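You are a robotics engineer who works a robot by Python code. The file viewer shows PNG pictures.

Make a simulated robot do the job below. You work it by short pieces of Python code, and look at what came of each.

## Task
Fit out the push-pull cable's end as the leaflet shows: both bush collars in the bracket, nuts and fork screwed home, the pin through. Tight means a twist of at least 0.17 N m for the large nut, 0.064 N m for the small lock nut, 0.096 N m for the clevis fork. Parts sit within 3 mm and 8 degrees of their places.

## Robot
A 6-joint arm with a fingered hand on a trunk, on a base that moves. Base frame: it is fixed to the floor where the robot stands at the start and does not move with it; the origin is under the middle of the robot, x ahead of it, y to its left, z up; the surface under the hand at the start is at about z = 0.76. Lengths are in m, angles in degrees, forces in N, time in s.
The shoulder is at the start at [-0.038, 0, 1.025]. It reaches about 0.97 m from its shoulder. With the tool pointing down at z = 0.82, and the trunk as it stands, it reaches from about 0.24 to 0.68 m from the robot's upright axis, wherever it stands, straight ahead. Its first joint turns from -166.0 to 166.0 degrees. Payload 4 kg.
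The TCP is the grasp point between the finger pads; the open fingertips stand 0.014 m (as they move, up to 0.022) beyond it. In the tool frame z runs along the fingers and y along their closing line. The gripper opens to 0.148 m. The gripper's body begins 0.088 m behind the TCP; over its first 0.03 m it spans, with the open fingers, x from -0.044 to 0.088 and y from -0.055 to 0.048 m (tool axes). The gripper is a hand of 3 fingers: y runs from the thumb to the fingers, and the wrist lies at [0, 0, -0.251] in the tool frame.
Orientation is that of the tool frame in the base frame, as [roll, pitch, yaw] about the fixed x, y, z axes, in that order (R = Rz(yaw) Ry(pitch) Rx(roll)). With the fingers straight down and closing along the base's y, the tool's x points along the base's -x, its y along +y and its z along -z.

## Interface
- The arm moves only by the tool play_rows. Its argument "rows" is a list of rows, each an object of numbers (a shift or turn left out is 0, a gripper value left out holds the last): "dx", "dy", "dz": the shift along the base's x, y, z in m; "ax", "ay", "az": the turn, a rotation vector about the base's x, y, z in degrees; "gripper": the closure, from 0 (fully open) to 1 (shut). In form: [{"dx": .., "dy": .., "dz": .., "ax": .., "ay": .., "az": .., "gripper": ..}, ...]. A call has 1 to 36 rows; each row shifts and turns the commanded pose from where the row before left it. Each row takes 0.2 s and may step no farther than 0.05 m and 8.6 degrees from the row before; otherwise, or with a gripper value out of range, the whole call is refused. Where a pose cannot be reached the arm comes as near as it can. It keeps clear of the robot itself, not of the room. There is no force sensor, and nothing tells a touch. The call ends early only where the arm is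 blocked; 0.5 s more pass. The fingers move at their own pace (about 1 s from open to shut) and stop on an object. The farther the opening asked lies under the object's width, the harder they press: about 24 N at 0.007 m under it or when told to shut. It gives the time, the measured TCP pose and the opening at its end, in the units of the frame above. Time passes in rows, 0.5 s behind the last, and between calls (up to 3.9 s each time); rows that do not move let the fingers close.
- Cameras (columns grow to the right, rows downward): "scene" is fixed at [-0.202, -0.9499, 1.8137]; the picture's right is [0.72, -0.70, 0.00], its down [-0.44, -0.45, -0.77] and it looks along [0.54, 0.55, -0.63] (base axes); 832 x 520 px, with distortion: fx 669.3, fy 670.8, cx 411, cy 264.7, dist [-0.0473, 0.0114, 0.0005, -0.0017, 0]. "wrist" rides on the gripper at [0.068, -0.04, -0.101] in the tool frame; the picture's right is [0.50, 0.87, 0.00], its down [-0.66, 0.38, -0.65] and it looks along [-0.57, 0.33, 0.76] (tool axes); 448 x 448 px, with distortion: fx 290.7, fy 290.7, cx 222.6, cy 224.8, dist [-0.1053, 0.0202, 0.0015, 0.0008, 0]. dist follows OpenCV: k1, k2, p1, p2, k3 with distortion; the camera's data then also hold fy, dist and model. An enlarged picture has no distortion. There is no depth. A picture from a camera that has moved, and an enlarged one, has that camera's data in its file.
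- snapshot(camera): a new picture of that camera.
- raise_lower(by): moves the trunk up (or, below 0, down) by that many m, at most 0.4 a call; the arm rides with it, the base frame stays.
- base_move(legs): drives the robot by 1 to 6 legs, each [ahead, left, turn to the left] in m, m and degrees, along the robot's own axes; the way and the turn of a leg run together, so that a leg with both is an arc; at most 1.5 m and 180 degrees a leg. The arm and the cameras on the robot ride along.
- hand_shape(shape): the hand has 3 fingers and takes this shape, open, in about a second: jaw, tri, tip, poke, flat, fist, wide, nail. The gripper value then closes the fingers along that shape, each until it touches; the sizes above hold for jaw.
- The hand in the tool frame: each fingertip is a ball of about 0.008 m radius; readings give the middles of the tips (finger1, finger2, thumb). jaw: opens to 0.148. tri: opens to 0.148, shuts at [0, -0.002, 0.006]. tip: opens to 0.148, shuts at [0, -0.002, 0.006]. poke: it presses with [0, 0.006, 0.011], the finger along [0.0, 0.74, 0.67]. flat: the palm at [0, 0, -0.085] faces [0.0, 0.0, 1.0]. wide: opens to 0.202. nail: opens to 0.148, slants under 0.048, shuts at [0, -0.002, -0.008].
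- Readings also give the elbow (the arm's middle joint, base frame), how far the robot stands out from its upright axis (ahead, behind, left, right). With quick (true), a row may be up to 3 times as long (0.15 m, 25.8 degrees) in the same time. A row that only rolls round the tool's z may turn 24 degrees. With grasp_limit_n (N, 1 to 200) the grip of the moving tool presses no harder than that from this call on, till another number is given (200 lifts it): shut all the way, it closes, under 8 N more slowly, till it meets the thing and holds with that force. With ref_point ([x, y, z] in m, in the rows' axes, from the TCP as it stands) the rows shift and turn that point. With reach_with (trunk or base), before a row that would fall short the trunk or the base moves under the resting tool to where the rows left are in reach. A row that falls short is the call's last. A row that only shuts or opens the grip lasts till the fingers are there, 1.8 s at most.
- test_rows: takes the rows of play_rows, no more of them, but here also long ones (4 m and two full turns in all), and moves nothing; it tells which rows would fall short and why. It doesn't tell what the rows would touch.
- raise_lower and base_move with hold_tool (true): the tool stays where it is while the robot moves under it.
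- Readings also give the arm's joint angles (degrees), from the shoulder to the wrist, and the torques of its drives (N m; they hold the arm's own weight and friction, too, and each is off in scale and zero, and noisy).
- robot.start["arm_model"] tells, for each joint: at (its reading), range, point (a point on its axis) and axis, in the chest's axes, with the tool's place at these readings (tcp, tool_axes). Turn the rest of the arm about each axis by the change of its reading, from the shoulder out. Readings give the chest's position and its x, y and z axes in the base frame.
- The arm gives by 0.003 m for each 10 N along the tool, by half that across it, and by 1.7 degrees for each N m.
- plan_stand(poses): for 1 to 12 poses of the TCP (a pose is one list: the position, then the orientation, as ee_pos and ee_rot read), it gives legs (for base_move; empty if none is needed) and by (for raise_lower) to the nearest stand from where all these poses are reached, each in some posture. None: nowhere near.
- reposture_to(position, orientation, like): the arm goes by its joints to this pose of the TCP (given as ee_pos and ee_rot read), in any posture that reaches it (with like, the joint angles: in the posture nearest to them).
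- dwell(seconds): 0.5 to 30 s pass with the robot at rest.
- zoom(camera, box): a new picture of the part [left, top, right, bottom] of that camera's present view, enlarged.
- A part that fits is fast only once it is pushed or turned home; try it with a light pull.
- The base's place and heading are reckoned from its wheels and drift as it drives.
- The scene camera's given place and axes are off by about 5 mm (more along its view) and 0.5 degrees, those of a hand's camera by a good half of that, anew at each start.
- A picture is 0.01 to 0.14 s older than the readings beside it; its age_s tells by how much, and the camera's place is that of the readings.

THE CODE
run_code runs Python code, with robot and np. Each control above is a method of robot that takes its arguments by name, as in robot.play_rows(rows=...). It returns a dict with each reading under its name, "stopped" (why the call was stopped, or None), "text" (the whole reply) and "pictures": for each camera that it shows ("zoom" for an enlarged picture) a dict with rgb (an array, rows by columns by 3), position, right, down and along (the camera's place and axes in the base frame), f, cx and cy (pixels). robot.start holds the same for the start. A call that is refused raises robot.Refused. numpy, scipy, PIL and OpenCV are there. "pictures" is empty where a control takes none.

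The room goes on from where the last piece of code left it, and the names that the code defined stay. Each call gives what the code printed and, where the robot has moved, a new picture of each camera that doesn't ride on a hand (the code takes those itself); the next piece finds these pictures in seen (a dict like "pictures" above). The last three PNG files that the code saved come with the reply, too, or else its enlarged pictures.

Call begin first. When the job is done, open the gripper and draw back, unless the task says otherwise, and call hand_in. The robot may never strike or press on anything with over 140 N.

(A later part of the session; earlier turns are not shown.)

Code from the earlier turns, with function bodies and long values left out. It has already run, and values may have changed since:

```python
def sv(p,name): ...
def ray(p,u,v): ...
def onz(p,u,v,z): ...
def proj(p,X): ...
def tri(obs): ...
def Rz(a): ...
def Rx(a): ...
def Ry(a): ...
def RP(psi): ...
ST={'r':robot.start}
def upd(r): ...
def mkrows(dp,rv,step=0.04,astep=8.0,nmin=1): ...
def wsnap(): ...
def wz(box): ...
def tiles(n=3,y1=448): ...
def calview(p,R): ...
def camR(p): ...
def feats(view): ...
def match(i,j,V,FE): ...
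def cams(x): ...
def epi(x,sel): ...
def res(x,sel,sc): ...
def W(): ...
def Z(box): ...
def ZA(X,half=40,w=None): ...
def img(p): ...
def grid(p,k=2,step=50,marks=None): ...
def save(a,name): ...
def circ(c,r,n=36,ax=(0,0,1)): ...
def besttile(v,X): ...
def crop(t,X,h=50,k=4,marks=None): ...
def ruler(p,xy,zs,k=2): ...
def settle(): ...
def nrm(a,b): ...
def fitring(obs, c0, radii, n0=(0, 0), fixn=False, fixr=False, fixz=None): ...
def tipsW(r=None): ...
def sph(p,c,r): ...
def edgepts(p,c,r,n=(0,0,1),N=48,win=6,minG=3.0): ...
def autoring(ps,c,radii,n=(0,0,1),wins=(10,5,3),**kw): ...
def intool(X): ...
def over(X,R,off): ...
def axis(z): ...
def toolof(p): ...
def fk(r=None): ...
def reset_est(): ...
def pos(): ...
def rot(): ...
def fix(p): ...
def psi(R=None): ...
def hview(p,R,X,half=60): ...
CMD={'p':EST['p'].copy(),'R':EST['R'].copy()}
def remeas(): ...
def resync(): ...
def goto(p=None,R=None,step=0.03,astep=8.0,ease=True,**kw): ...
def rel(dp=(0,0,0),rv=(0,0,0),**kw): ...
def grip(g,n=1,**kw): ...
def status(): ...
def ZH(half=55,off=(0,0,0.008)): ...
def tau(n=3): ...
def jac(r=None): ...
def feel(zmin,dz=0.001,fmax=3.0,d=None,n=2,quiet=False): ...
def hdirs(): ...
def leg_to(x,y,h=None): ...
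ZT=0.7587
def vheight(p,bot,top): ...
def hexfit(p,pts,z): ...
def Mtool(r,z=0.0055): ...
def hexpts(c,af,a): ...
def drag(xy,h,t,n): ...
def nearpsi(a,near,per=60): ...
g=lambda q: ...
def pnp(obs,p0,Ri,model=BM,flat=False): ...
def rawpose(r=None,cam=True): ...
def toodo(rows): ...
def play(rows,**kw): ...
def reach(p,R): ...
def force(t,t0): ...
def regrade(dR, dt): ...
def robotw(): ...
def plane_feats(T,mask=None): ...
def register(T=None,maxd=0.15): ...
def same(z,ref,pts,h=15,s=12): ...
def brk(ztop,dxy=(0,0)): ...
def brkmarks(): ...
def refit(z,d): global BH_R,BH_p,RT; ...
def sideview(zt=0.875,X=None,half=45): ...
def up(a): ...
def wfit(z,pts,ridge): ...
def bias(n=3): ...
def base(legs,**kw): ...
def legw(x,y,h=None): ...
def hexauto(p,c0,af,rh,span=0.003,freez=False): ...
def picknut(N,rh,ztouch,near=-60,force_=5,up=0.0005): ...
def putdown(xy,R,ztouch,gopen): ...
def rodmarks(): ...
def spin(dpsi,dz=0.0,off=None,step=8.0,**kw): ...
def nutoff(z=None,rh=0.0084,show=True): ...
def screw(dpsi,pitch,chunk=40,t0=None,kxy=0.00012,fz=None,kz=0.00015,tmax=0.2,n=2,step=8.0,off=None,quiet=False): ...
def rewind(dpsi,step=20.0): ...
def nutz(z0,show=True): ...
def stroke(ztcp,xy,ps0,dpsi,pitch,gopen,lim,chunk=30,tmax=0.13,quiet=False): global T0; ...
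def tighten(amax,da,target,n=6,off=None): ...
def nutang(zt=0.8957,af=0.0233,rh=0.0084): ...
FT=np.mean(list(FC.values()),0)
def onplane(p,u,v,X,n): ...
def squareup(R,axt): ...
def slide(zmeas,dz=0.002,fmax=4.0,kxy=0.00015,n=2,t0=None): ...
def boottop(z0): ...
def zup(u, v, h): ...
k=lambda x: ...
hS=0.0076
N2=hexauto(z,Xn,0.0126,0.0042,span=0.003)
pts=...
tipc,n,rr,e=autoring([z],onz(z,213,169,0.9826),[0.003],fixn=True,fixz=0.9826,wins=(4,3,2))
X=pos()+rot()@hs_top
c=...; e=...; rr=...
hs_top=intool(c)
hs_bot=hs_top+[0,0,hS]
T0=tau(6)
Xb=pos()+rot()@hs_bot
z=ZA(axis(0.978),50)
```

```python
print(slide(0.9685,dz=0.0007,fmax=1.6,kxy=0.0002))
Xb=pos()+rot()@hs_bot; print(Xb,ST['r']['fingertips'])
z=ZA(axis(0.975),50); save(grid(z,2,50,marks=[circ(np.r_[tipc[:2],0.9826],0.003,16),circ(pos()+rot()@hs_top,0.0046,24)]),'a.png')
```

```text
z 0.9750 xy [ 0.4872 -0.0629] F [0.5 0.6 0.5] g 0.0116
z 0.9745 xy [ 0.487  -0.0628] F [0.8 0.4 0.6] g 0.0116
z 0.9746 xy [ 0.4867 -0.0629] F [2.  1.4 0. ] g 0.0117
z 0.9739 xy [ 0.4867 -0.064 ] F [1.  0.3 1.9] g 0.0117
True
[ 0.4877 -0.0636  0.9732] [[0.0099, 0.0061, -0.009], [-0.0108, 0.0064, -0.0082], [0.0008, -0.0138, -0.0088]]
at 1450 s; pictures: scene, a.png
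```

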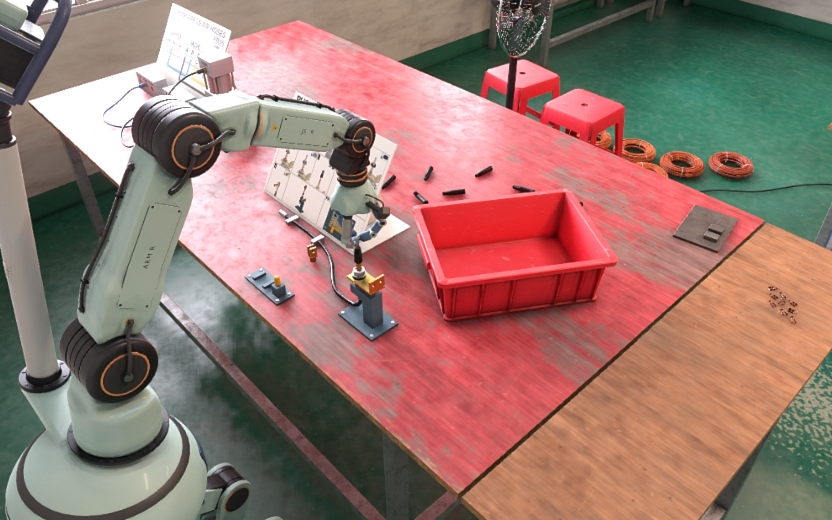

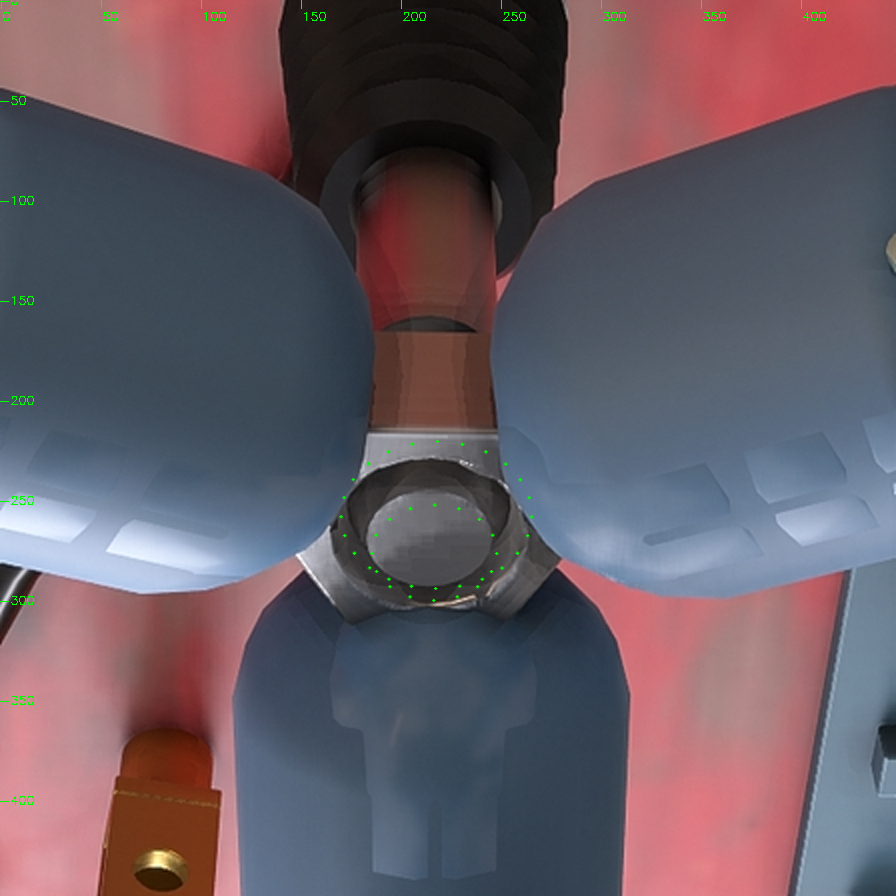

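```python
held=np.array([-0.0005,-0.0005,-0.0069])
T0[6]=-0.045
screw(300,0.00125,chunk=37.5,fz=1.0,kz=0.0003,kxy=0.00018,tmax=0.09,n=3)
status(); print(pos(),ST['r']['fingertips'])
z=ZA(axis(0.975),50); save(grid(z,2,50),'a.png')
```

```text
psi 23 cmd [ 0.4877 -0.0628  0.9719] err [-0.5  0.2  2.2  0.1 -0.1  0. ] F [1.2 0.1 2.5] t7 -0.070 g 0.012
psi -15 cmd [ 0.4883 -0.0624  0.9722] err [-0.3 -0.3  2.  -0.  -0.1 -0.3] F [ 0.3 -0.3  0.9] t7 -0.067 g 0.0118
psi -52 cmd [ 0.4887 -0.0624  0.972 ] err [-0.6 -0.   1.8 -0.1 -0.1  0.2] F [ 1.5 -1.1  0.2] t7 -0.057 g 0.0117
psi -90 cmd [ 0.4894 -0.0628  0.9716] err [-0.3  0.3  2.3 -0.   0.   0.1] F [-2.1 -2.7  0. ] t7 -0.053 g 0.0115
psi -127 cmd [ 0.4892 -0.0636  0.9712] err [-0.4  0.3  2.7  0.1 -0.1 -0.2] F [-0.7 -1.4  0.4] t7 -0.067 g 0.0113
psi -165 cmd [ 0.489  -0.0643  0.9709] err [-0.1  1.   2.2  0.1 -0.2 -0. ] F [-2.  -1.2  0.2] t7 -0.057 g 0.0106
psi 158 cmd [ 0.4883 -0.0648  0.9706] err [-0.3  0.6  3.1  0.  -0.2 -0.1] F [-1.2  0.8 -0.4] t7 -0.073 g 0.011
psi 120 cmd [ 0.4876 -0.0647  0.97  ] err [ 0.3 -0.   3.1 -0.1 -0.2  0.1] F [-2.6  2.3  0.8] t7 -0.033 g 0.012
t 1471.0 cmd [ 0.4872 -0.0643  0.97  ] psi 120.0 err [ 0.9 -0.4  2.9 -0.1 -0.3  0. ] grip 0.012 q7 150.7 tau [1.51, -15.81, 0.16, -7.29, -0.45, -0.58, -0.08]
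[ 0.4881 -0.0647  0.9729] [[0.0111, 0.0059, -0.0089], [-0.011, 0.0063, -0.009], [-0.0003, -0.0126, -0.0089]]
at 1471 s; pictures: scene, a.png
```

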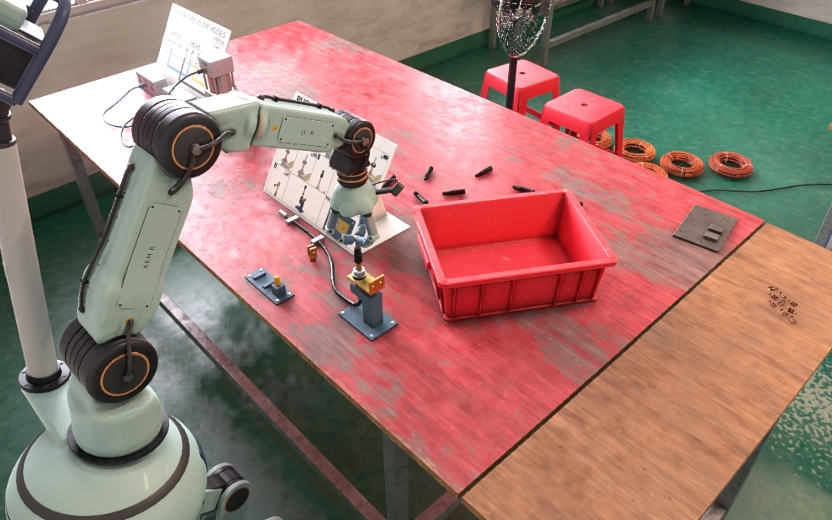

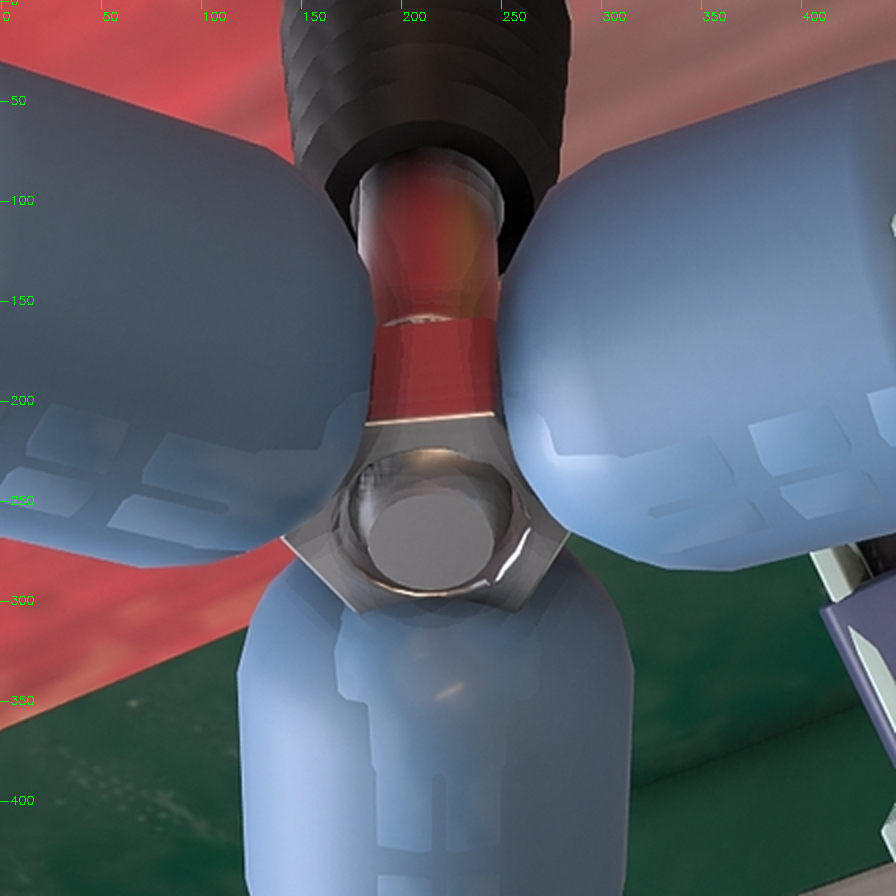

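```python
grip(0.78,3); rewind(300)
resync(); CMD['R']=RP(60)
goto((0.4875,-0.0632,0.990),step=0.006)
upd(robot.hand_shape(shape='jaw')); grip(0.82,2); status()
def snut(show=True,z0=0.981):
    z=ZH(45,(0,0,0.006))
    t=autoring([z],onz(z,*proj(z,np.r_[0.4878,-0.0631,0.9826]),0.9826),[0.003],fixn=True,fixz=0.9826,fixr=True,wins=(9,5,3))[0]
    N=hexauto(z,np.r_[t[:2],z0],0.0126,0.0047,span=0.0015)
    o=np.array(z['position']); d=N[0]-o; s=((t[:2]-o[:2])@d[:2])/(d[:2]@d[:2]); zt=o[2]+s*d[2]
    print('tip',t[:2],'nut top %.4f'%zt,'ang %.1f'%N[2],'tcp',pos())
    if show: save(grid(z,2,50,marks=[circ(t,0.003,16),hexpts(np.r_[t[:2],zt],0.0126,N[2])]),'a.png')
    return t,zt,N[2]
t,zt,an=snut()
```

```text
t 1481.1 cmd [ 0.4875 -0.0632  0.99  ] psi 60.0 err [ 1.1  1.3 -0.7 -0.   0.1  0.1] grip 0.0252 q7 -149.3 tau [0.05, -16.27, 0.04, -6.93, 0.1, 0.08, -0.04]
tip [ 0.4885 -0.0632] nut top 0.9814 ang 6.1 tcp [ 0.4886 -0.0619  0.9893]
at 1481 s; pictures: scene, a.png
```

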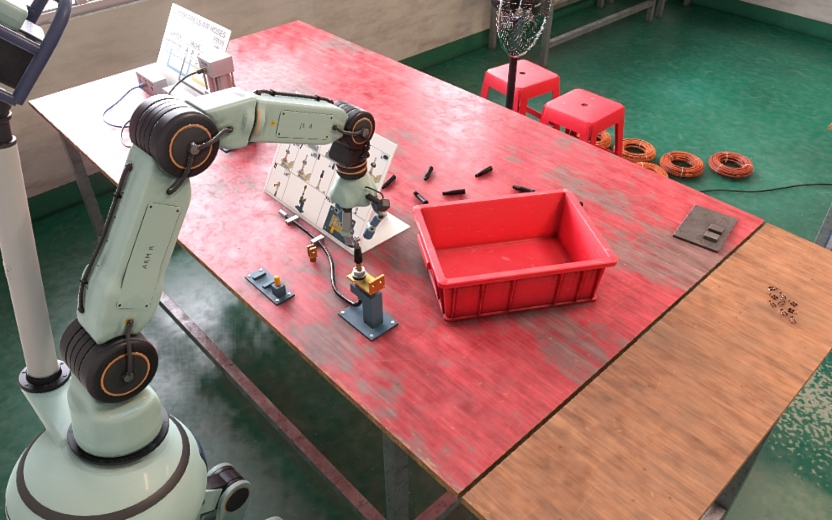

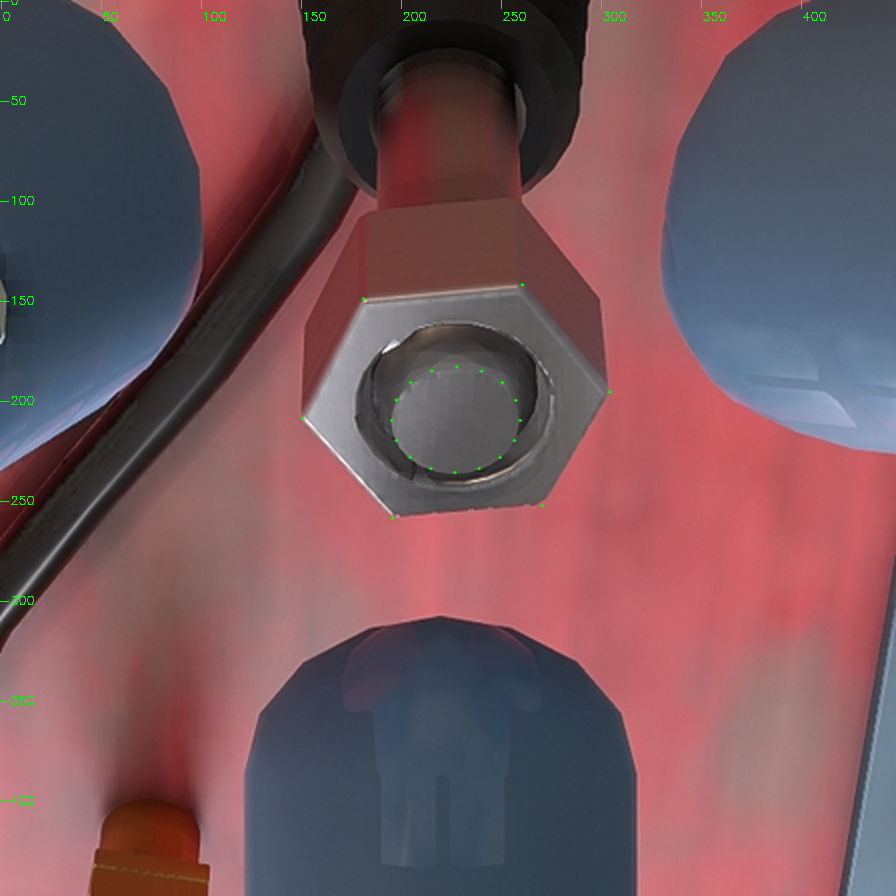

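```python
held=np.array([0,0,0.0055])
def sstroke(t,zt,an,dpsi=300,lim=5,chunk=50,tmax=0.075,pitch=0.00125):
    global T0
    ps=nearpsi(an,50)
    goto(np.r_[t[:2],zt+0.0019]-bias(1),RP(ps),step=0.003); d=np.r_[t[:2],zt+0.0019]-pos()
    if np.linalg.norm(d)>0.0007: rel(d*0.8,step=0.002)
    T0=tau(4); T0[6]=-0.05
    r=grip(1.0,3,grasp_limit_n=lim); print('tcp',pos(),r['grip_width'],r['fingertips'],np.round(force(tau(2),T0),1))
    hit=screw(dpsi,pitch,chunk=chunk,fz=0.3,kz=0.0002,kxy=0.00015,tmax=tmax,n=3)
    return hit
for k in range(2):
    hit=sstroke(t,zt,an)
    if hit: print('HIT'); break
    grip(0.82,2); rewind(300); t,zt,an=snut(z0=zt-0.001)
```

```text
tcp [ 0.4878 -0.0632  0.9833] 0.0119 [[0.0113, 0.0058, 0.0064], [-0.0109, 0.0056, 0.005], [-0.0003, -0.0141, 0.0059]] [-0.8 -0.1 -0.2]
psi 16 cmd [ 0.4873 -0.0645  0.9838] err [ 0.4  1.5  0.1  0.1  0.  -0.1] F [-0.2  0.8 -0.1] t7 -0.043 g 0.0106
psi -34 cmd [ 0.4873 -0.0644  0.9835] err [ 0.4  1.1 -0.   0.2 -0.1 -0.1] F [ 0.2  2.  -0.5] t7 -0.043 g 0.0106
psi -84 cmd [ 0.4873 -0.0641  0.9832] err [ 0.7  0.5  0.   0.1 -0.4 -0. ] F [1.7 2.4 0.3] t7 -0.040 g 0.01
psi -134 cmd [ 0.4876 -0.0637  0.983 ] err [ 1.3  0.8  0.5 -0.1 -0.1  0.3] F [ 0.3 -0.7  0.1] t7 -0.080 g 0.0104
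psi 176 cmd [ 0.4876 -0.0637  0.9829] err [ 0.8 -0.2  0.9 -0.2  0.2  0.1] F [ 0.3 -1.2 -1.7] t7 -0.050 g 0.0116
psi 126 cmd [ 0.4876 -0.0639  0.9823] err [-0.9 -0.4  0.3 -0.   0.3  0.2] F [ 0.1 -0.2 -0. ] t7 -0.050 g 0.0124
tip [ 0.4875 -0.0626] nut top 0.9801 ang 12.6 tcp [ 0.4869 -0.0631  0.9837]
tcp [ 0.4888 -0.0623  0.9818] 0.0084 [[0.011, 0.0068, 0.0052], [-0.0114, 0.0063, 0.0053], [0.0006, -0.0119, 0.0058]] [-0.2 -0.6 -1.2]
psi 23 cmd [ 0.4884 -0.0627  0.9813] err [-0.1 -0.8  1.4  0.1 -0.   0.3] F [ 1.5  0.4 -1.6] t7 -0.037 g 0.0076
psi -27 cmd [ 0.4886 -0.0627  0.9807] err [-1.  -0.2  1.7  0.1  0.1 -0.2] F [ 2.1 -2.2 -2.1] t7 -0.033 g 0.0086
psi -77 cmd [ 0.4889 -0.063   0.9801] err [-0.9  0.4  2.4 -0.   0.2  0.2] F [ 0.2 -2.6 -0.1] t7 -0.050 g 0.0079
psi -127 cmd [ 0.489  -0.0634  0.9799] err [-0.4 -0.3  1.9  0.1  0.1  0. ] F [-3.4  0.3 -0.5] t7 -0.010 g 0.0087
psi -177 cmd [ 0.4886 -0.0634  0.9796] err [-1.4 -0.3  1.9 -0.2 -0.   0.3] F [-1.3  1.5 -0.5] t7 -0.053 g 0.0087
psi 133 cmd [ 0.4884 -0.0631  0.9792] err [-0.8 -0.5  2.  -0.   0.1  0.2] F [-0.1  0.6 -0.3] t7 -0.053 g 0.0089
tip [ 0.488 -0.062] nut top 0.9793 ang 17.3 tcp [ 0.4871 -0.0623  0.9813]
at 1537 s; pictures: scene, a.png
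```

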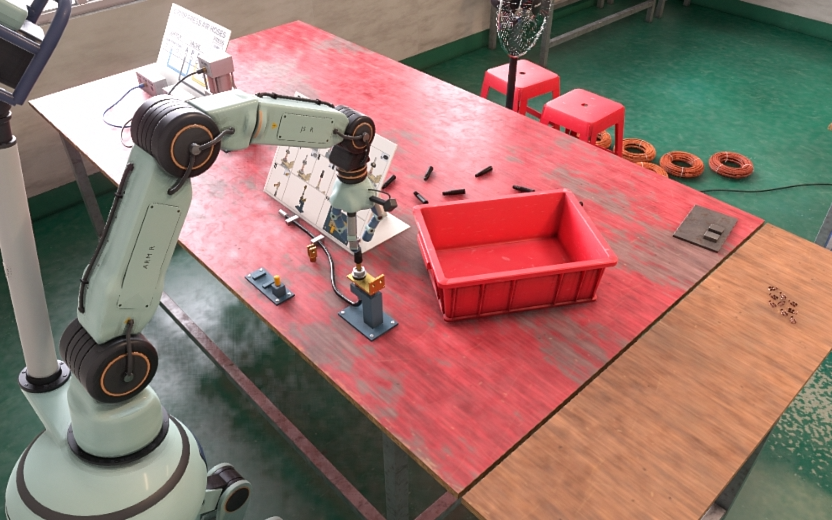

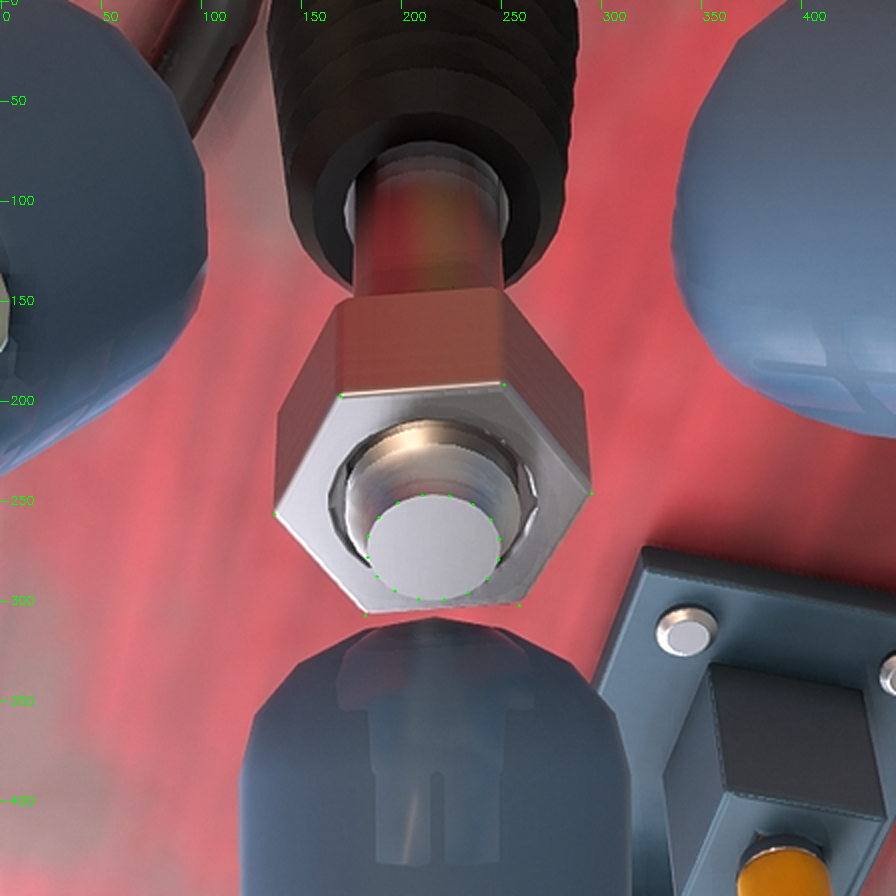

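```python
def sstroke(t,zt,an,lim=5,chunk=30,tmax=0.07,pitch=0.00125):
    global T0
    ps=nearpsi(an,42); dpsi=ps+250
    goto(np.r_[t[:2],zt+0.0019]-bias(1),RP(ps),step=0.003); d=np.r_[t[:2],zt+0.0019]-pos()
    if np.linalg.norm(d)>0.0007: rel(d*0.8,step=0.002)
    T0=tau(4); T0[6]=-0.05
    r=grip(1.0,3,grasp_limit_n=lim); print('tcp',pos(),r['grip_width'],r['fingertips'],np.round(force(tau(2),T0),1))
    hit=screw(dpsi,pitch,chunk=chunk,fz=0.3,kz=0.0002,kxy=0.00015,tmax=tmax,n=4)
    return hit,dpsi
for k in range(2):
    hit,dpsi=sstroke(t,zt,an,chunk=45 if k==0 else 30)
    if hit: print('HIT',np.round(tau(12)[6]-T0[6],3)); z=ZH(45,(0,0,0.006)); save(img(z),'a.png'); break
    grip(0.82,2); rewind(dpsi); t,zt,an=snut(z0=zt-0.001)
```

```text
tcp [ 0.4878 -0.0624  0.9808] 0.0062 [[0.0109, 0.0064, 0.0073], [-0.0102, 0.0063, 0.0061], [0.0002, -0.0139, 0.0068]] [ 0.1 -2.3 -0.7]
psi -28 cmd [ 0.4893 -0.0619  0.9792] err [-1.1 -0.8  1.7  0.1  0.1  0.1] F [-1.7 -2.2 -1.8] t7 -0.055 g 0.0065
psi -73 cmd [ 0.489  -0.0623  0.9786] err [-1.8 -1.2  1.8 -0.2 -0.1  0.5] F [ 0.  -1.3 -0.2] t7 -0.070 g 0.0059
psi -118 cmd [ 0.489  -0.0625  0.9784] err [-2.  -0.9  2.3  0.  -0.3  0.2] F [-0.8 -1.   0. ] t7 -0.062 g 0.006
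psi -163 cmd [ 0.4889 -0.0626  0.9781] err [-1.4 -0.7  2.3 -0.1 -0.1  0. ] F [-0.3 -0.1 -0.8] t7 -0.048 g 0.006
psi 152 cmd [ 0.4888 -0.0626  0.9778] err [-1.3  0.1  3.3 -0.1  0.   0.3] F [-0.1 -0.8  0.2] t7 -0.058 g 0.0054
psi 110 cmd [ 0.4888 -0.0628  0.9776] err [-0.5 -0.5  1.9  0.1  0.1  0.2] F [-0.2  0.1  0.1] t7 -0.040 g 0.0052
tip [ 0.4881 -0.0629] nut top 0.9781 ang 52.5 tcp [ 0.4876 -0.0623  0.9815]
tcp [ 0.4877 -0.0627  0.9795] 0.0075 [[0.0115, 0.0072, 0.0071], [-0.0103, 0.0062, 0.0059], [0.0006, -0.013, 0.0054]] [-0.4 -0.4  0. ]
psi 22 cmd [ 0.4892 -0.0629  0.9762] err [-0.6  0.8  3.2  0.1  0.1  0.2] F [-1.2 -1.1 -0.5] t7 -0.048 g 0.0087
psi -8 cmd [ 0.489  -0.0631  0.976 ] err [-0.8  0.3  3.2  0.1 -0.1  0. ] F [-0.1 -0.2  1. ] t7 -0.055 g 0.0085
psi -38 cmd [ 0.489  -0.0631  0.976 ] err [-0.8  0.7  3.5  0.3  0.   0.1] F [ 2.8 -0.7 -0.1] t7 -0.033 g 0.0087
psi -68 cmd [ 0.4894 -0.0632  0.9758] err [-0.   0.5  3.4  0.2  0.1  0.1] F [-1.6 -2.6 -0.2] t7 -0.025 g 0.0078
psi -98 cmd [ 0.4891 -0.0636  0.9756] err [ 0.5 -0.4  3.   0.2 -0.  -0. ] F [-1.9 -2.4 -0.6] t7 -0.042 g 0.0082
psi -128 cmd [ 0.4888 -0.0639  0.9753] err [ 0.3  0.5  3.3  0.1 -0.1  0.1] F [-1.9 -2.2 -0.2] t7 -0.035 g 0.0071
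psi -158 cmd [ 0.4885 -0.0643  0.9751] err [-1.2  1.3  3.6 -0.  -0.   0.2] F [-0.4 -0.4 -0.3] t7 -0.057 g 0.008
psi 172 cmd [ 0.4885 -0.0643  0.9749] err [-0.9  0.9  3.1 -0.1 -0.   0.2] F [-1.4 -0.3  0.6] t7 -0.070 g 0.0085
psi 142 cmd [ 0.4883 -0.0644  0.9749] err [-0.5  1.3  2.9  0.   0.2  0.3] F [-2.1  1.   0.4] t7 -0.068 g 0.0076
psi 112 cmd [ 0.488  -0.0642  0.9748] err [-0.3  0.9  3.3  0.1  0.2  0.2] F [-0.9  0.8 -0.2] t7 -0.095 g 0.0083
psi 110 cmd [ 0.4878 -0.0641  0.9747] err [-0.5  0.4  3.6  0.2  0.2  0.3] F [-0.9  1.  -0.4] t7 -0.060 g 0.0088
tip [ 0.488  -0.0629] nut top 0.9787 ang 52.9 tcp [ 0.4863 -0.0622  0.9797]
at 1608 s; pictures: scene, a.png
```

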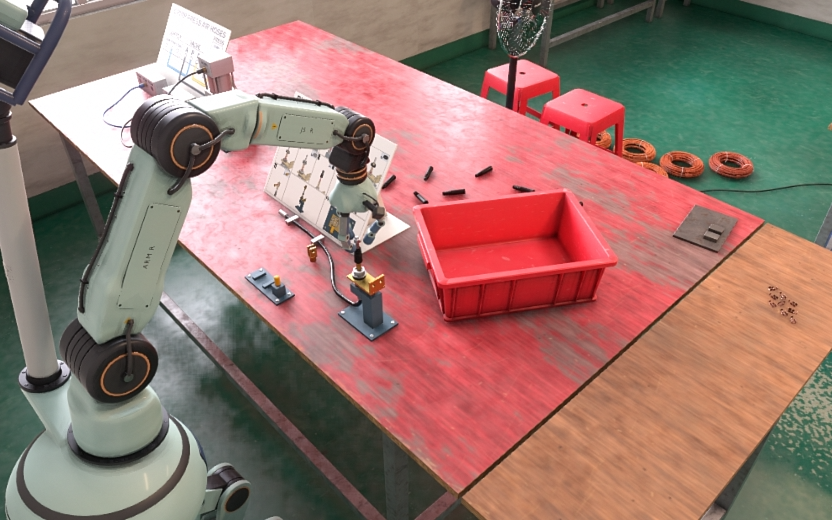

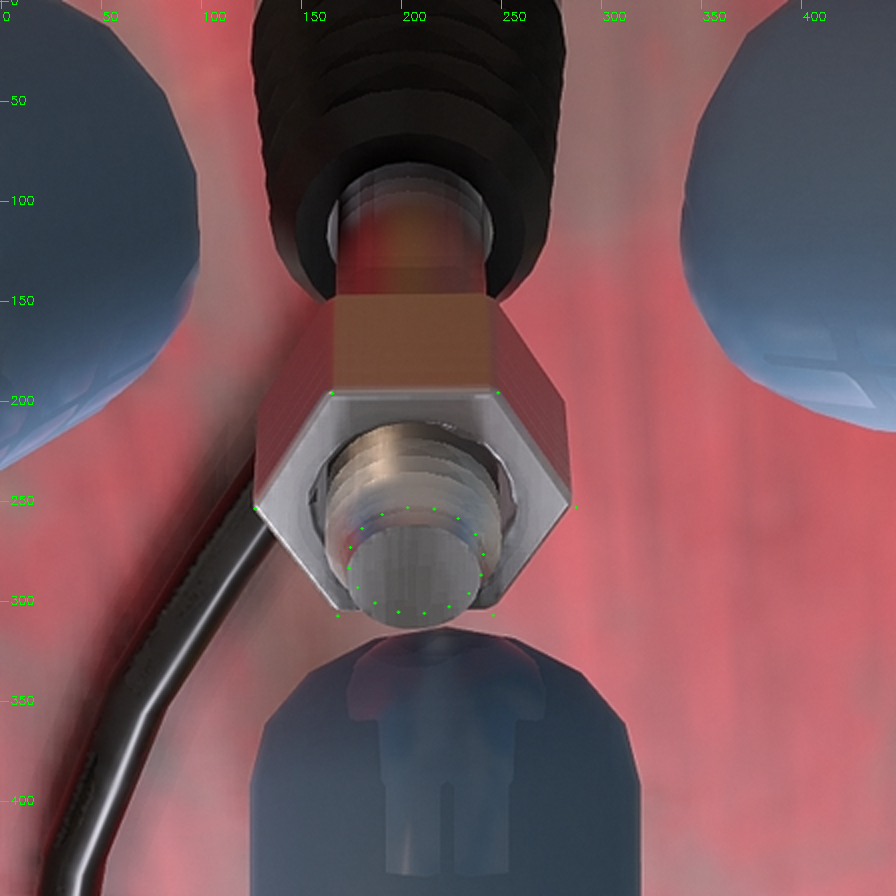

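```python
t=np.array([0.4878,-0.0627,0.9826]); zt=0.9772
hit,dpsi=sstroke(t,zt,an,lim=6,chunk=20,tmax=0.06)
if hit: print('HIT',np.round(tau(12)[6]-T0[6],3)); z=ZH(45,(0,0,0.006)); save(img(z),'a.png')
else:
    grip(0.82,2); rewind(dpsi); t,zt,an=snut(z0=zt-0.001)
```

```text
tcp [ 0.4876 -0.0628  0.9783] 0.0083 [[0.0114, 0.0059, 0.0069], [-0.0105, 0.0055, 0.0065], [-0.0004, -0.0127, 0.0063]] [-0.4 -0.9 -1.2]
psi 33 cmd [ 0.4891 -0.0631  0.9744] err [-1.2  1.   3.7  0.2  0.2  0.1] F [-2.2 -1.4 -0.3] t7 -0.050 g 0.0081
psi 13 cmd [ 0.4888 -0.0633  0.9742] err [-1.4  0.7  3.8  0.2 -0.   0.1] F [0.2 0.  0.1] t7 -0.077 g 0.0079
psi -7 cmd [ 0.4888 -0.0633  0.9741] err [-1.3  1.3  4.   0.1  0.   0.1] F [ 0.1 -0.4 -2. ] t7 -0.062 g 0.0081
psi -27 cmd [ 0.4888 -0.0634  0.9737] err [-1.1  0.2  4.3  0.1 -0.2  0. ] F [ 0.5 -0.1  0.2] t7 -0.065 g 0.008
psi -47 cmd [ 0.4888 -0.0634  0.9736] err [-1.5 -0.1  4.6  0.2 -0.2  0.1] F [ 0.1 -0.1  0.1] t7 -0.058 g 0.008
psi -67 cmd [ 0.4888 -0.0634  0.9735] err [-0.1  0.6  5.2  0.  -0.1  0.3] F [-1.7 -1.8 -2.1] t7 -0.057 g 0.0077
psi -87 cmd [ 0.4885 -0.0637  0.9731] err [ 0.1  0.5  4.   0.  -0.1  0. ] F [-0.5 -0.2 -0.1] t7 -0.052 g 0.0081
psi -107 cmd [ 0.4885 -0.0637  0.973 ] err [-0.7  0.6  4.5 -0.  -0.1  0.1] F [-0.2  0.1 -1.5] t7 -0.045 g 0.0093
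psi -127 cmd [ 0.4885 -0.0636  0.9726] err [-0.2  0.6  4.3 -0.1 -0.1 -0. ] F [ 0.1 -0.1  0.2] t7 -0.055 g 0.0086
psi -147 cmd [ 0.4885 -0.0636  0.9725] err [-0.1  0.4  4.2 -0.1  0.  -0. ] F [-2.6 -0.9  0.6] t7 -0.077 g 0.0089
psi -167 cmd [ 0.4881 -0.0638  0.9725] err [ 0.3 -0.1  4.6 -0.1 -0.   0. ] F [-0.2 -0.3  0.6] t7 -0.040 g 0.0086
psi 173 cmd [ 0.4881 -0.0638  0.9724] err [ 0.   0.2  4.4 -0.1  0.  -0.1] F [-0.  -0.1  0.4] t7 -0.052 g 0.0086
psi 153 cmd [ 0.4881 -0.0638  0.9723] err [-0.2  0.2  4.4 -0.1 -0.1  0. ] F [ 0.3 -0.3  0.3] t7 -0.073 g 0.0085
psi 133 cmd [ 0.4881 -0.0638  0.9723] err [ 0.5  0.2  4.4 -0.2 -0.1  0.1] F [-0.2 -1.   2.7] t7 -0.055 g 0.0075
psi 113 cmd [ 0.4881 -0.0639  0.9726] err [-1.1  0.4  4.8 -0.1  0.   0. ] F [ 0.  -0.1 -0.4] t7 -0.062 g 0.007
psi 110 cmd [ 0.4881 -0.0639  0.9724] err [-1.   0.1  4.7 -0.2  0.  -0. ] F [ 1.4 -1.3  0.1] t7 -0.035 g 0.0082
tip [ 0.488  -0.0625] nut top 0.9762 ang 53.7 tcp [ 0.4875 -0.0643  0.9778]
at 1652 s; pictures: scene, a.png
```

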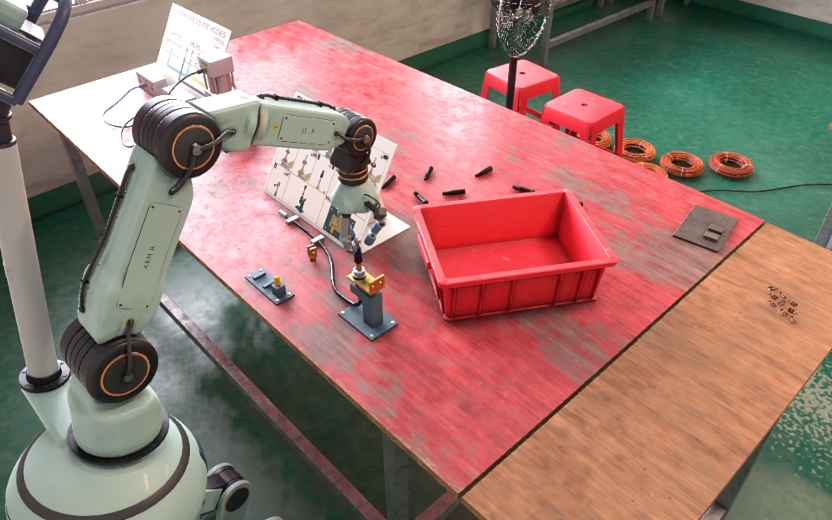

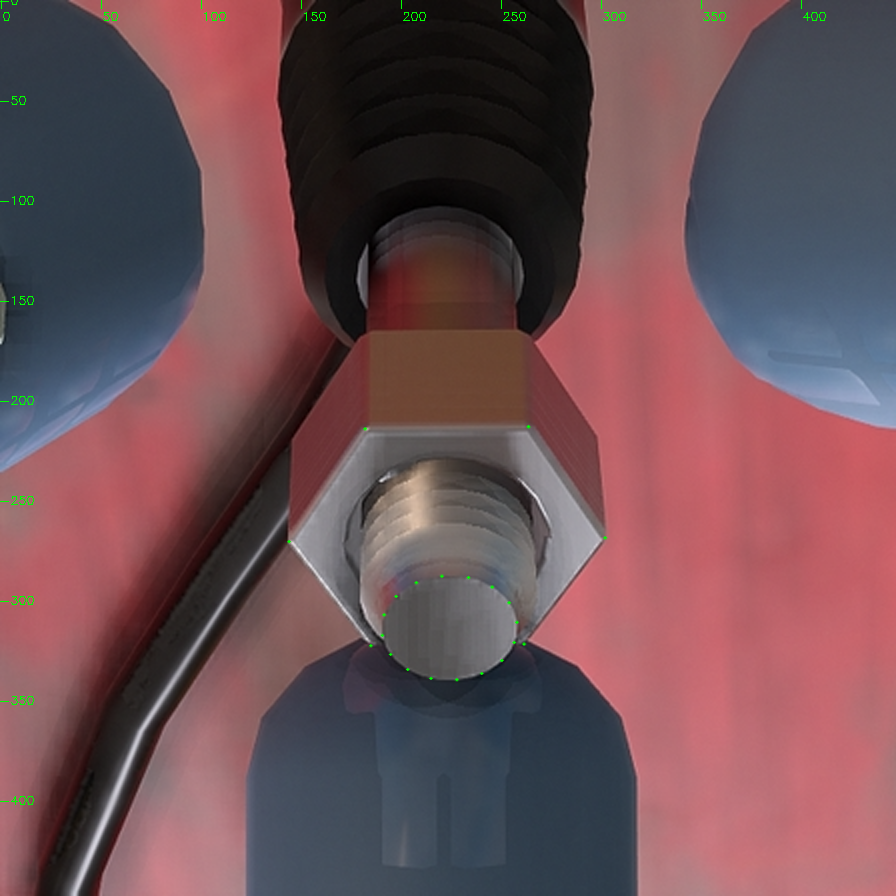

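```python
hit,dpsi=sstroke(t,zt,an,lim=6,chunk=20,tmax=0.06)
if hit: print('HIT',np.round(tau(12)[6]-T0[6],3)); z=ZH(45,(0,0,0.006)); save(img(z),'a.png')
else:
    grip(0.82,2); rewind(dpsi); t,zt,an=snut(z0=zt-0.001)
```

```text
tcp [ 0.4874 -0.0626  0.9782] 0.0056 [[0.011, 0.0058, 0.0055], [-0.01, 0.0053, 0.0058], [-0.0007, -0.0131, 0.0071]] [ 1.9 -1.5  0.3]
psi 34 cmd [ 0.4877 -0.0621  0.9734] err [ 0.  -0.5  5.   0.1 -0.1  0.1] F [ 2.4 -2.  -0.2] t7 -0.033 g 0.0075
psi 14 cmd [ 0.488  -0.0623  0.9732] err [-0.3 -0.1  4.3 -0.1 -0.1 -0. ] F [ 2.4 -1.5  0.1] t7 0.000 g 0.007
psi -6 cmd [ 0.4884 -0.0626  0.9731] err [-0.5  0.4  5.   0.1  0.1  0.2] F [ 2.6 -2.4 -0.3] t7 0.018 g 0.0073
HIT 0.096
at 1667 s; pictures: scene, a.png
```

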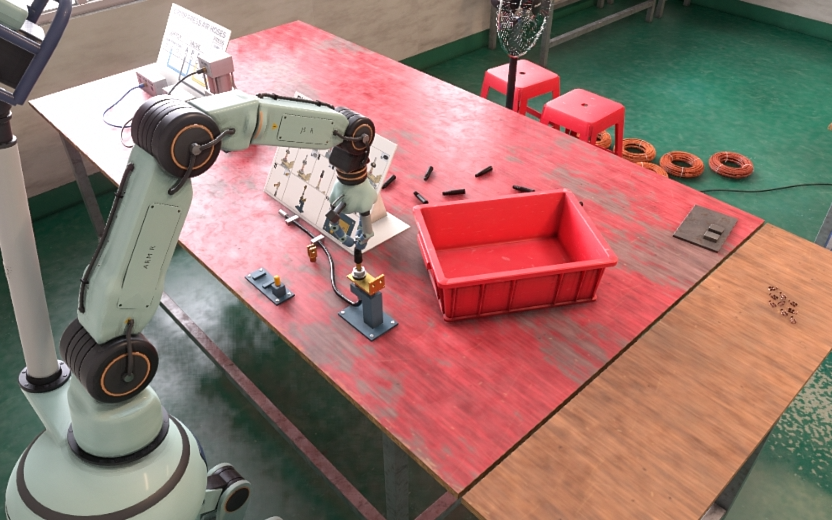

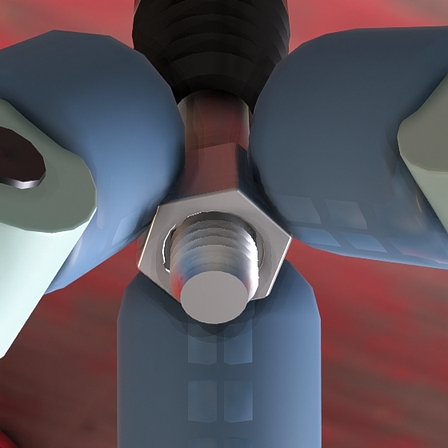

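```python
grip(0.82,3); t,zt,an=snut(z0=0.976,show=False)
ps=nearpsi(an,-10)
goto(np.r_[t[:2],zt+0.0019]-bias(1),RP(ps),step=0.003); d=np.r_[t[:2],zt+0.0019]-pos()
if np.linalg.norm(d)>0.0007: rel(d*0.8,step=0.002)
T0=tau(24); print('base',np.round(T0,3))
r=grip(1.0,3,grasp_limit_n=12); print('tcp',pos(),r['grip_width'],r['fingertips'],np.round(force(tau(2),T0),1))
def sang():
    z=ZH(45,(0,0,0.006)); N=hexauto(z,np.r_[pos()[:2],zt],0.0126,0.0047,span=0.0015); return N[2],z
a,z=sang(); print('nut',nearpsi(a,ps)); ims=[img(z)]
for i in range(10):
    spin(-3,0); tt=tau(14); q=tt[6]-T0[6]; a,z=sang(); ps=psi(CMD['R']); a=nearpsi(a,ps+10); F=force(tt,T0)
    print('psi %.1f'%ps,'F',np.round(F,1),'dT7 %.3f'%q,'nut %.1f lag %.1f'%(a,a-ps))
    if q>0.125 or a-ps>18: break
    d=np.r_[np.clip(F[:2]*0.00012,-0.0004,0.0004),0]
    if np.linalg.norm(d)>0.0002: rel(d,step=0.002)
save(np.hstack([ims[0],img(z)]),'a.png')
```

```text
tip [ 0.4885 -0.0636] nut top 0.9760 ang 7.5 tcp [ 0.4872 -0.0619  0.9784]
base [  0.183 -16.54    0.045  -6.738   0.042   0.067  -0.039]
tcp [ 0.4892 -0.0641  0.9777] 0.0087 [[0.0127, 0.0069, 0.0061], [-0.0101, 0.0062, 0.0053], [-0.0003, -0.0111, 0.0056]] [-0.4 -1.  -0.7]
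nut 7.736138544837075
psi 4.5 F [-1.4 -2.5 -2. ] dT7 0.013 nut 7.6 lag 3.1
psi 1.5 F [ 1.1 -2.1 -1.7] dT7 0.054 nut 8.1 lag 6.6
psi -1.5 F [ 1.   0.2 -0.3] dT7 0.078 nut 8.3 lag 9.8
psi -4.5 F [-0.5 -0.4 -2.6] dT7 0.097 nut 5.5 lag 10.0
psi -7.5 F [-0.7  0.1 -2.7] dT7 0.109 nut 2.7 lag 10.2
psi -10.5 F [ 1.6 -2.1 -2.7] dT7 0.095 nut 0.2 lag 10.7
psi -13.5 F [-1.2 -2.9 -2.5] dT7 0.096 nut -0.8 lag 12.7
psi -16.5 F [-0.6 -4.6 -1.3] dT7 0.125 nut -1.8 lag 14.7
psi -19.5 F [-1.8 -7.4 -1.6] dT7 0.025 nut -10.9 lag 8.6
psi -22.5 F [-2.6 -6.1 -0.9] dT7 0.008 nut -16.1 lag 6.4
at 1738 s; pictures: scene, a.png
```

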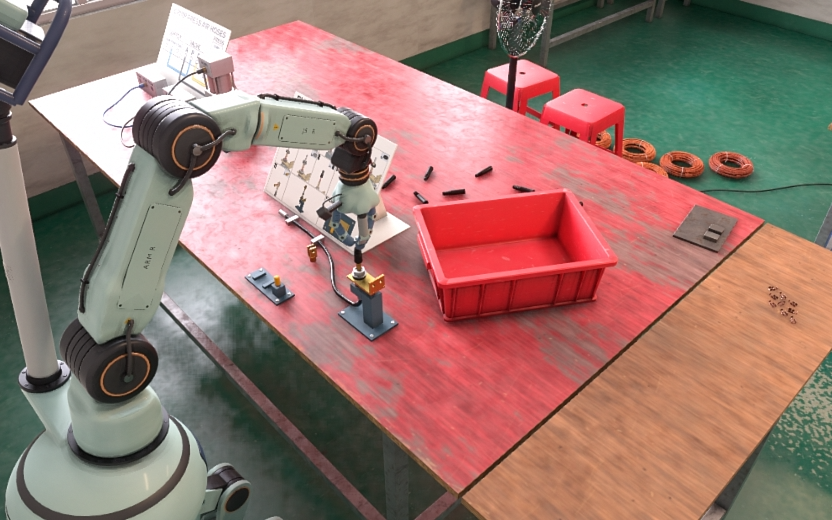

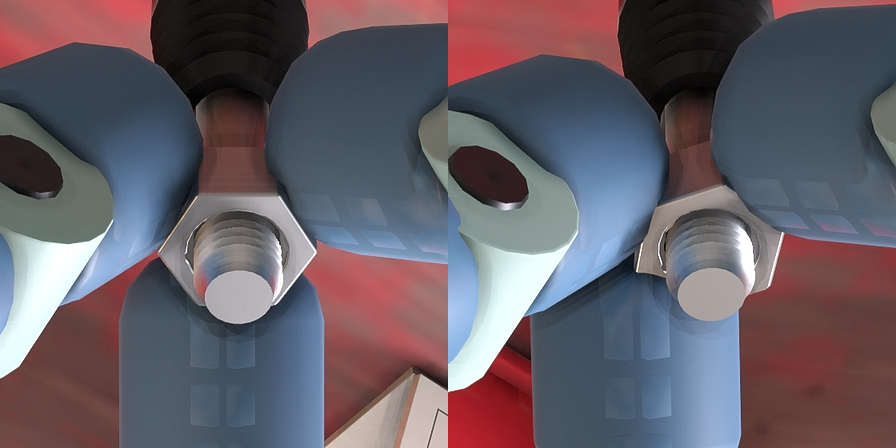

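```python
grip(0.80,4); goto(np.r_[0.4880,-0.0632,0.9795]-bias(1),RP(0),step=0.003); t,zt,an=snut(z0=0.976); status()
```

```text
tip [ 0.4886 -0.0632] nut top 0.9761 ang 59.3 tcp [ 0.4881 -0.0634  0.9802]
t 1741.4 cmd [ 0.4882 -0.0638  0.9741] psi 0.0 err [-0.1  0.3  6.1  0.2  0.2  0.1] grip 0.0308 q7 -89.6 tau [-0.33, -16.83, -0.1, -6.37, -0.04, 0.05, -0.08]
at 1741 s; pictures: scene, a.png
```

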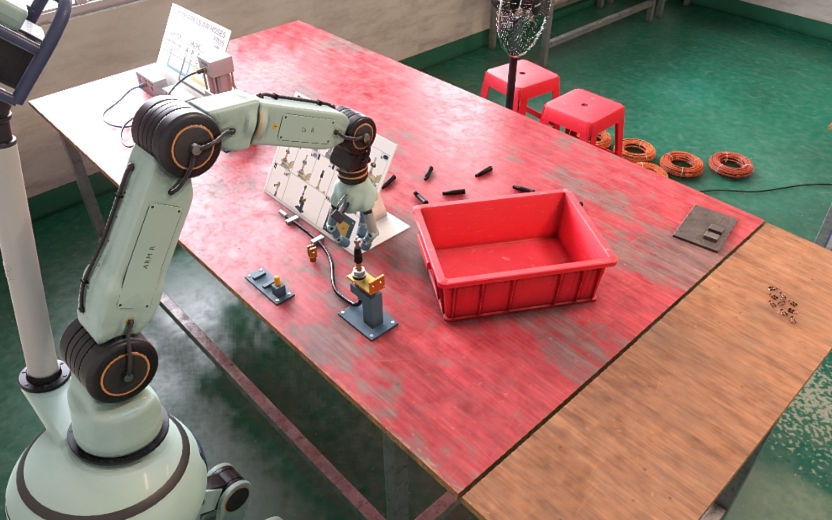

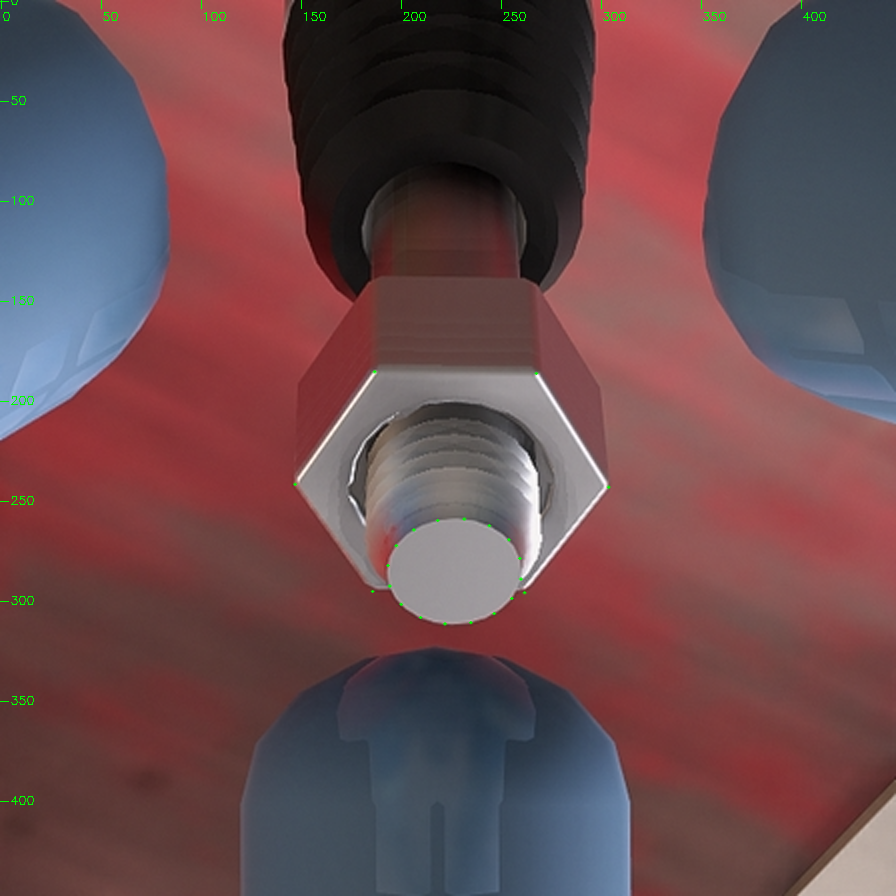

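```python
resync(); CMD['R']=RP(0)
goto((0.488,-0.0632,1.03),step=0.015); grip(0.76,1)
goto((0.49,0.10,1.03),RP(-11.8),step=0.04); goto((0.52,0.17,0.92),step=0.035); goto(np.r_[FT[:2],0.86],step=0.02); goto(np.r_[FT[:2],0.822]-bias(1),step=0.012); status()
def forkpts(top,ang,R=None):
    R=Rz(ang) if R is None else R   # local x = hole axis
    P=[[sx*x,sy*0.00875,0] for sx in (1,-1) for x in (0.0088,0.0047) for sy in (1,-1)]+[[sx*0.0088,sy*0.00875,-0.0289] for sx in (1,-1) for sy in (1,-1)]
    return top+np.array(P)@R.T
z=ZA(FT-[0,0,0.015],60); save(grid(z,2,50,marks=[forkpts(FT,78.2),circ(np.r_[FT[:2],ZT],0.0078,24)]),'a.png')
```

```text
t 1750.1 cmd [0.5303 0.1756 0.8225] psi -11.8 err [-0.1 -0.   0.2 -0.  -0.  -0.1] grip 0.036 q7 -51.7 tau [-1.16, -21.62, -0.05, -6.34, 0.14, 0.05, -0.1]
at 1750 s; pictures: scene, a.png
```

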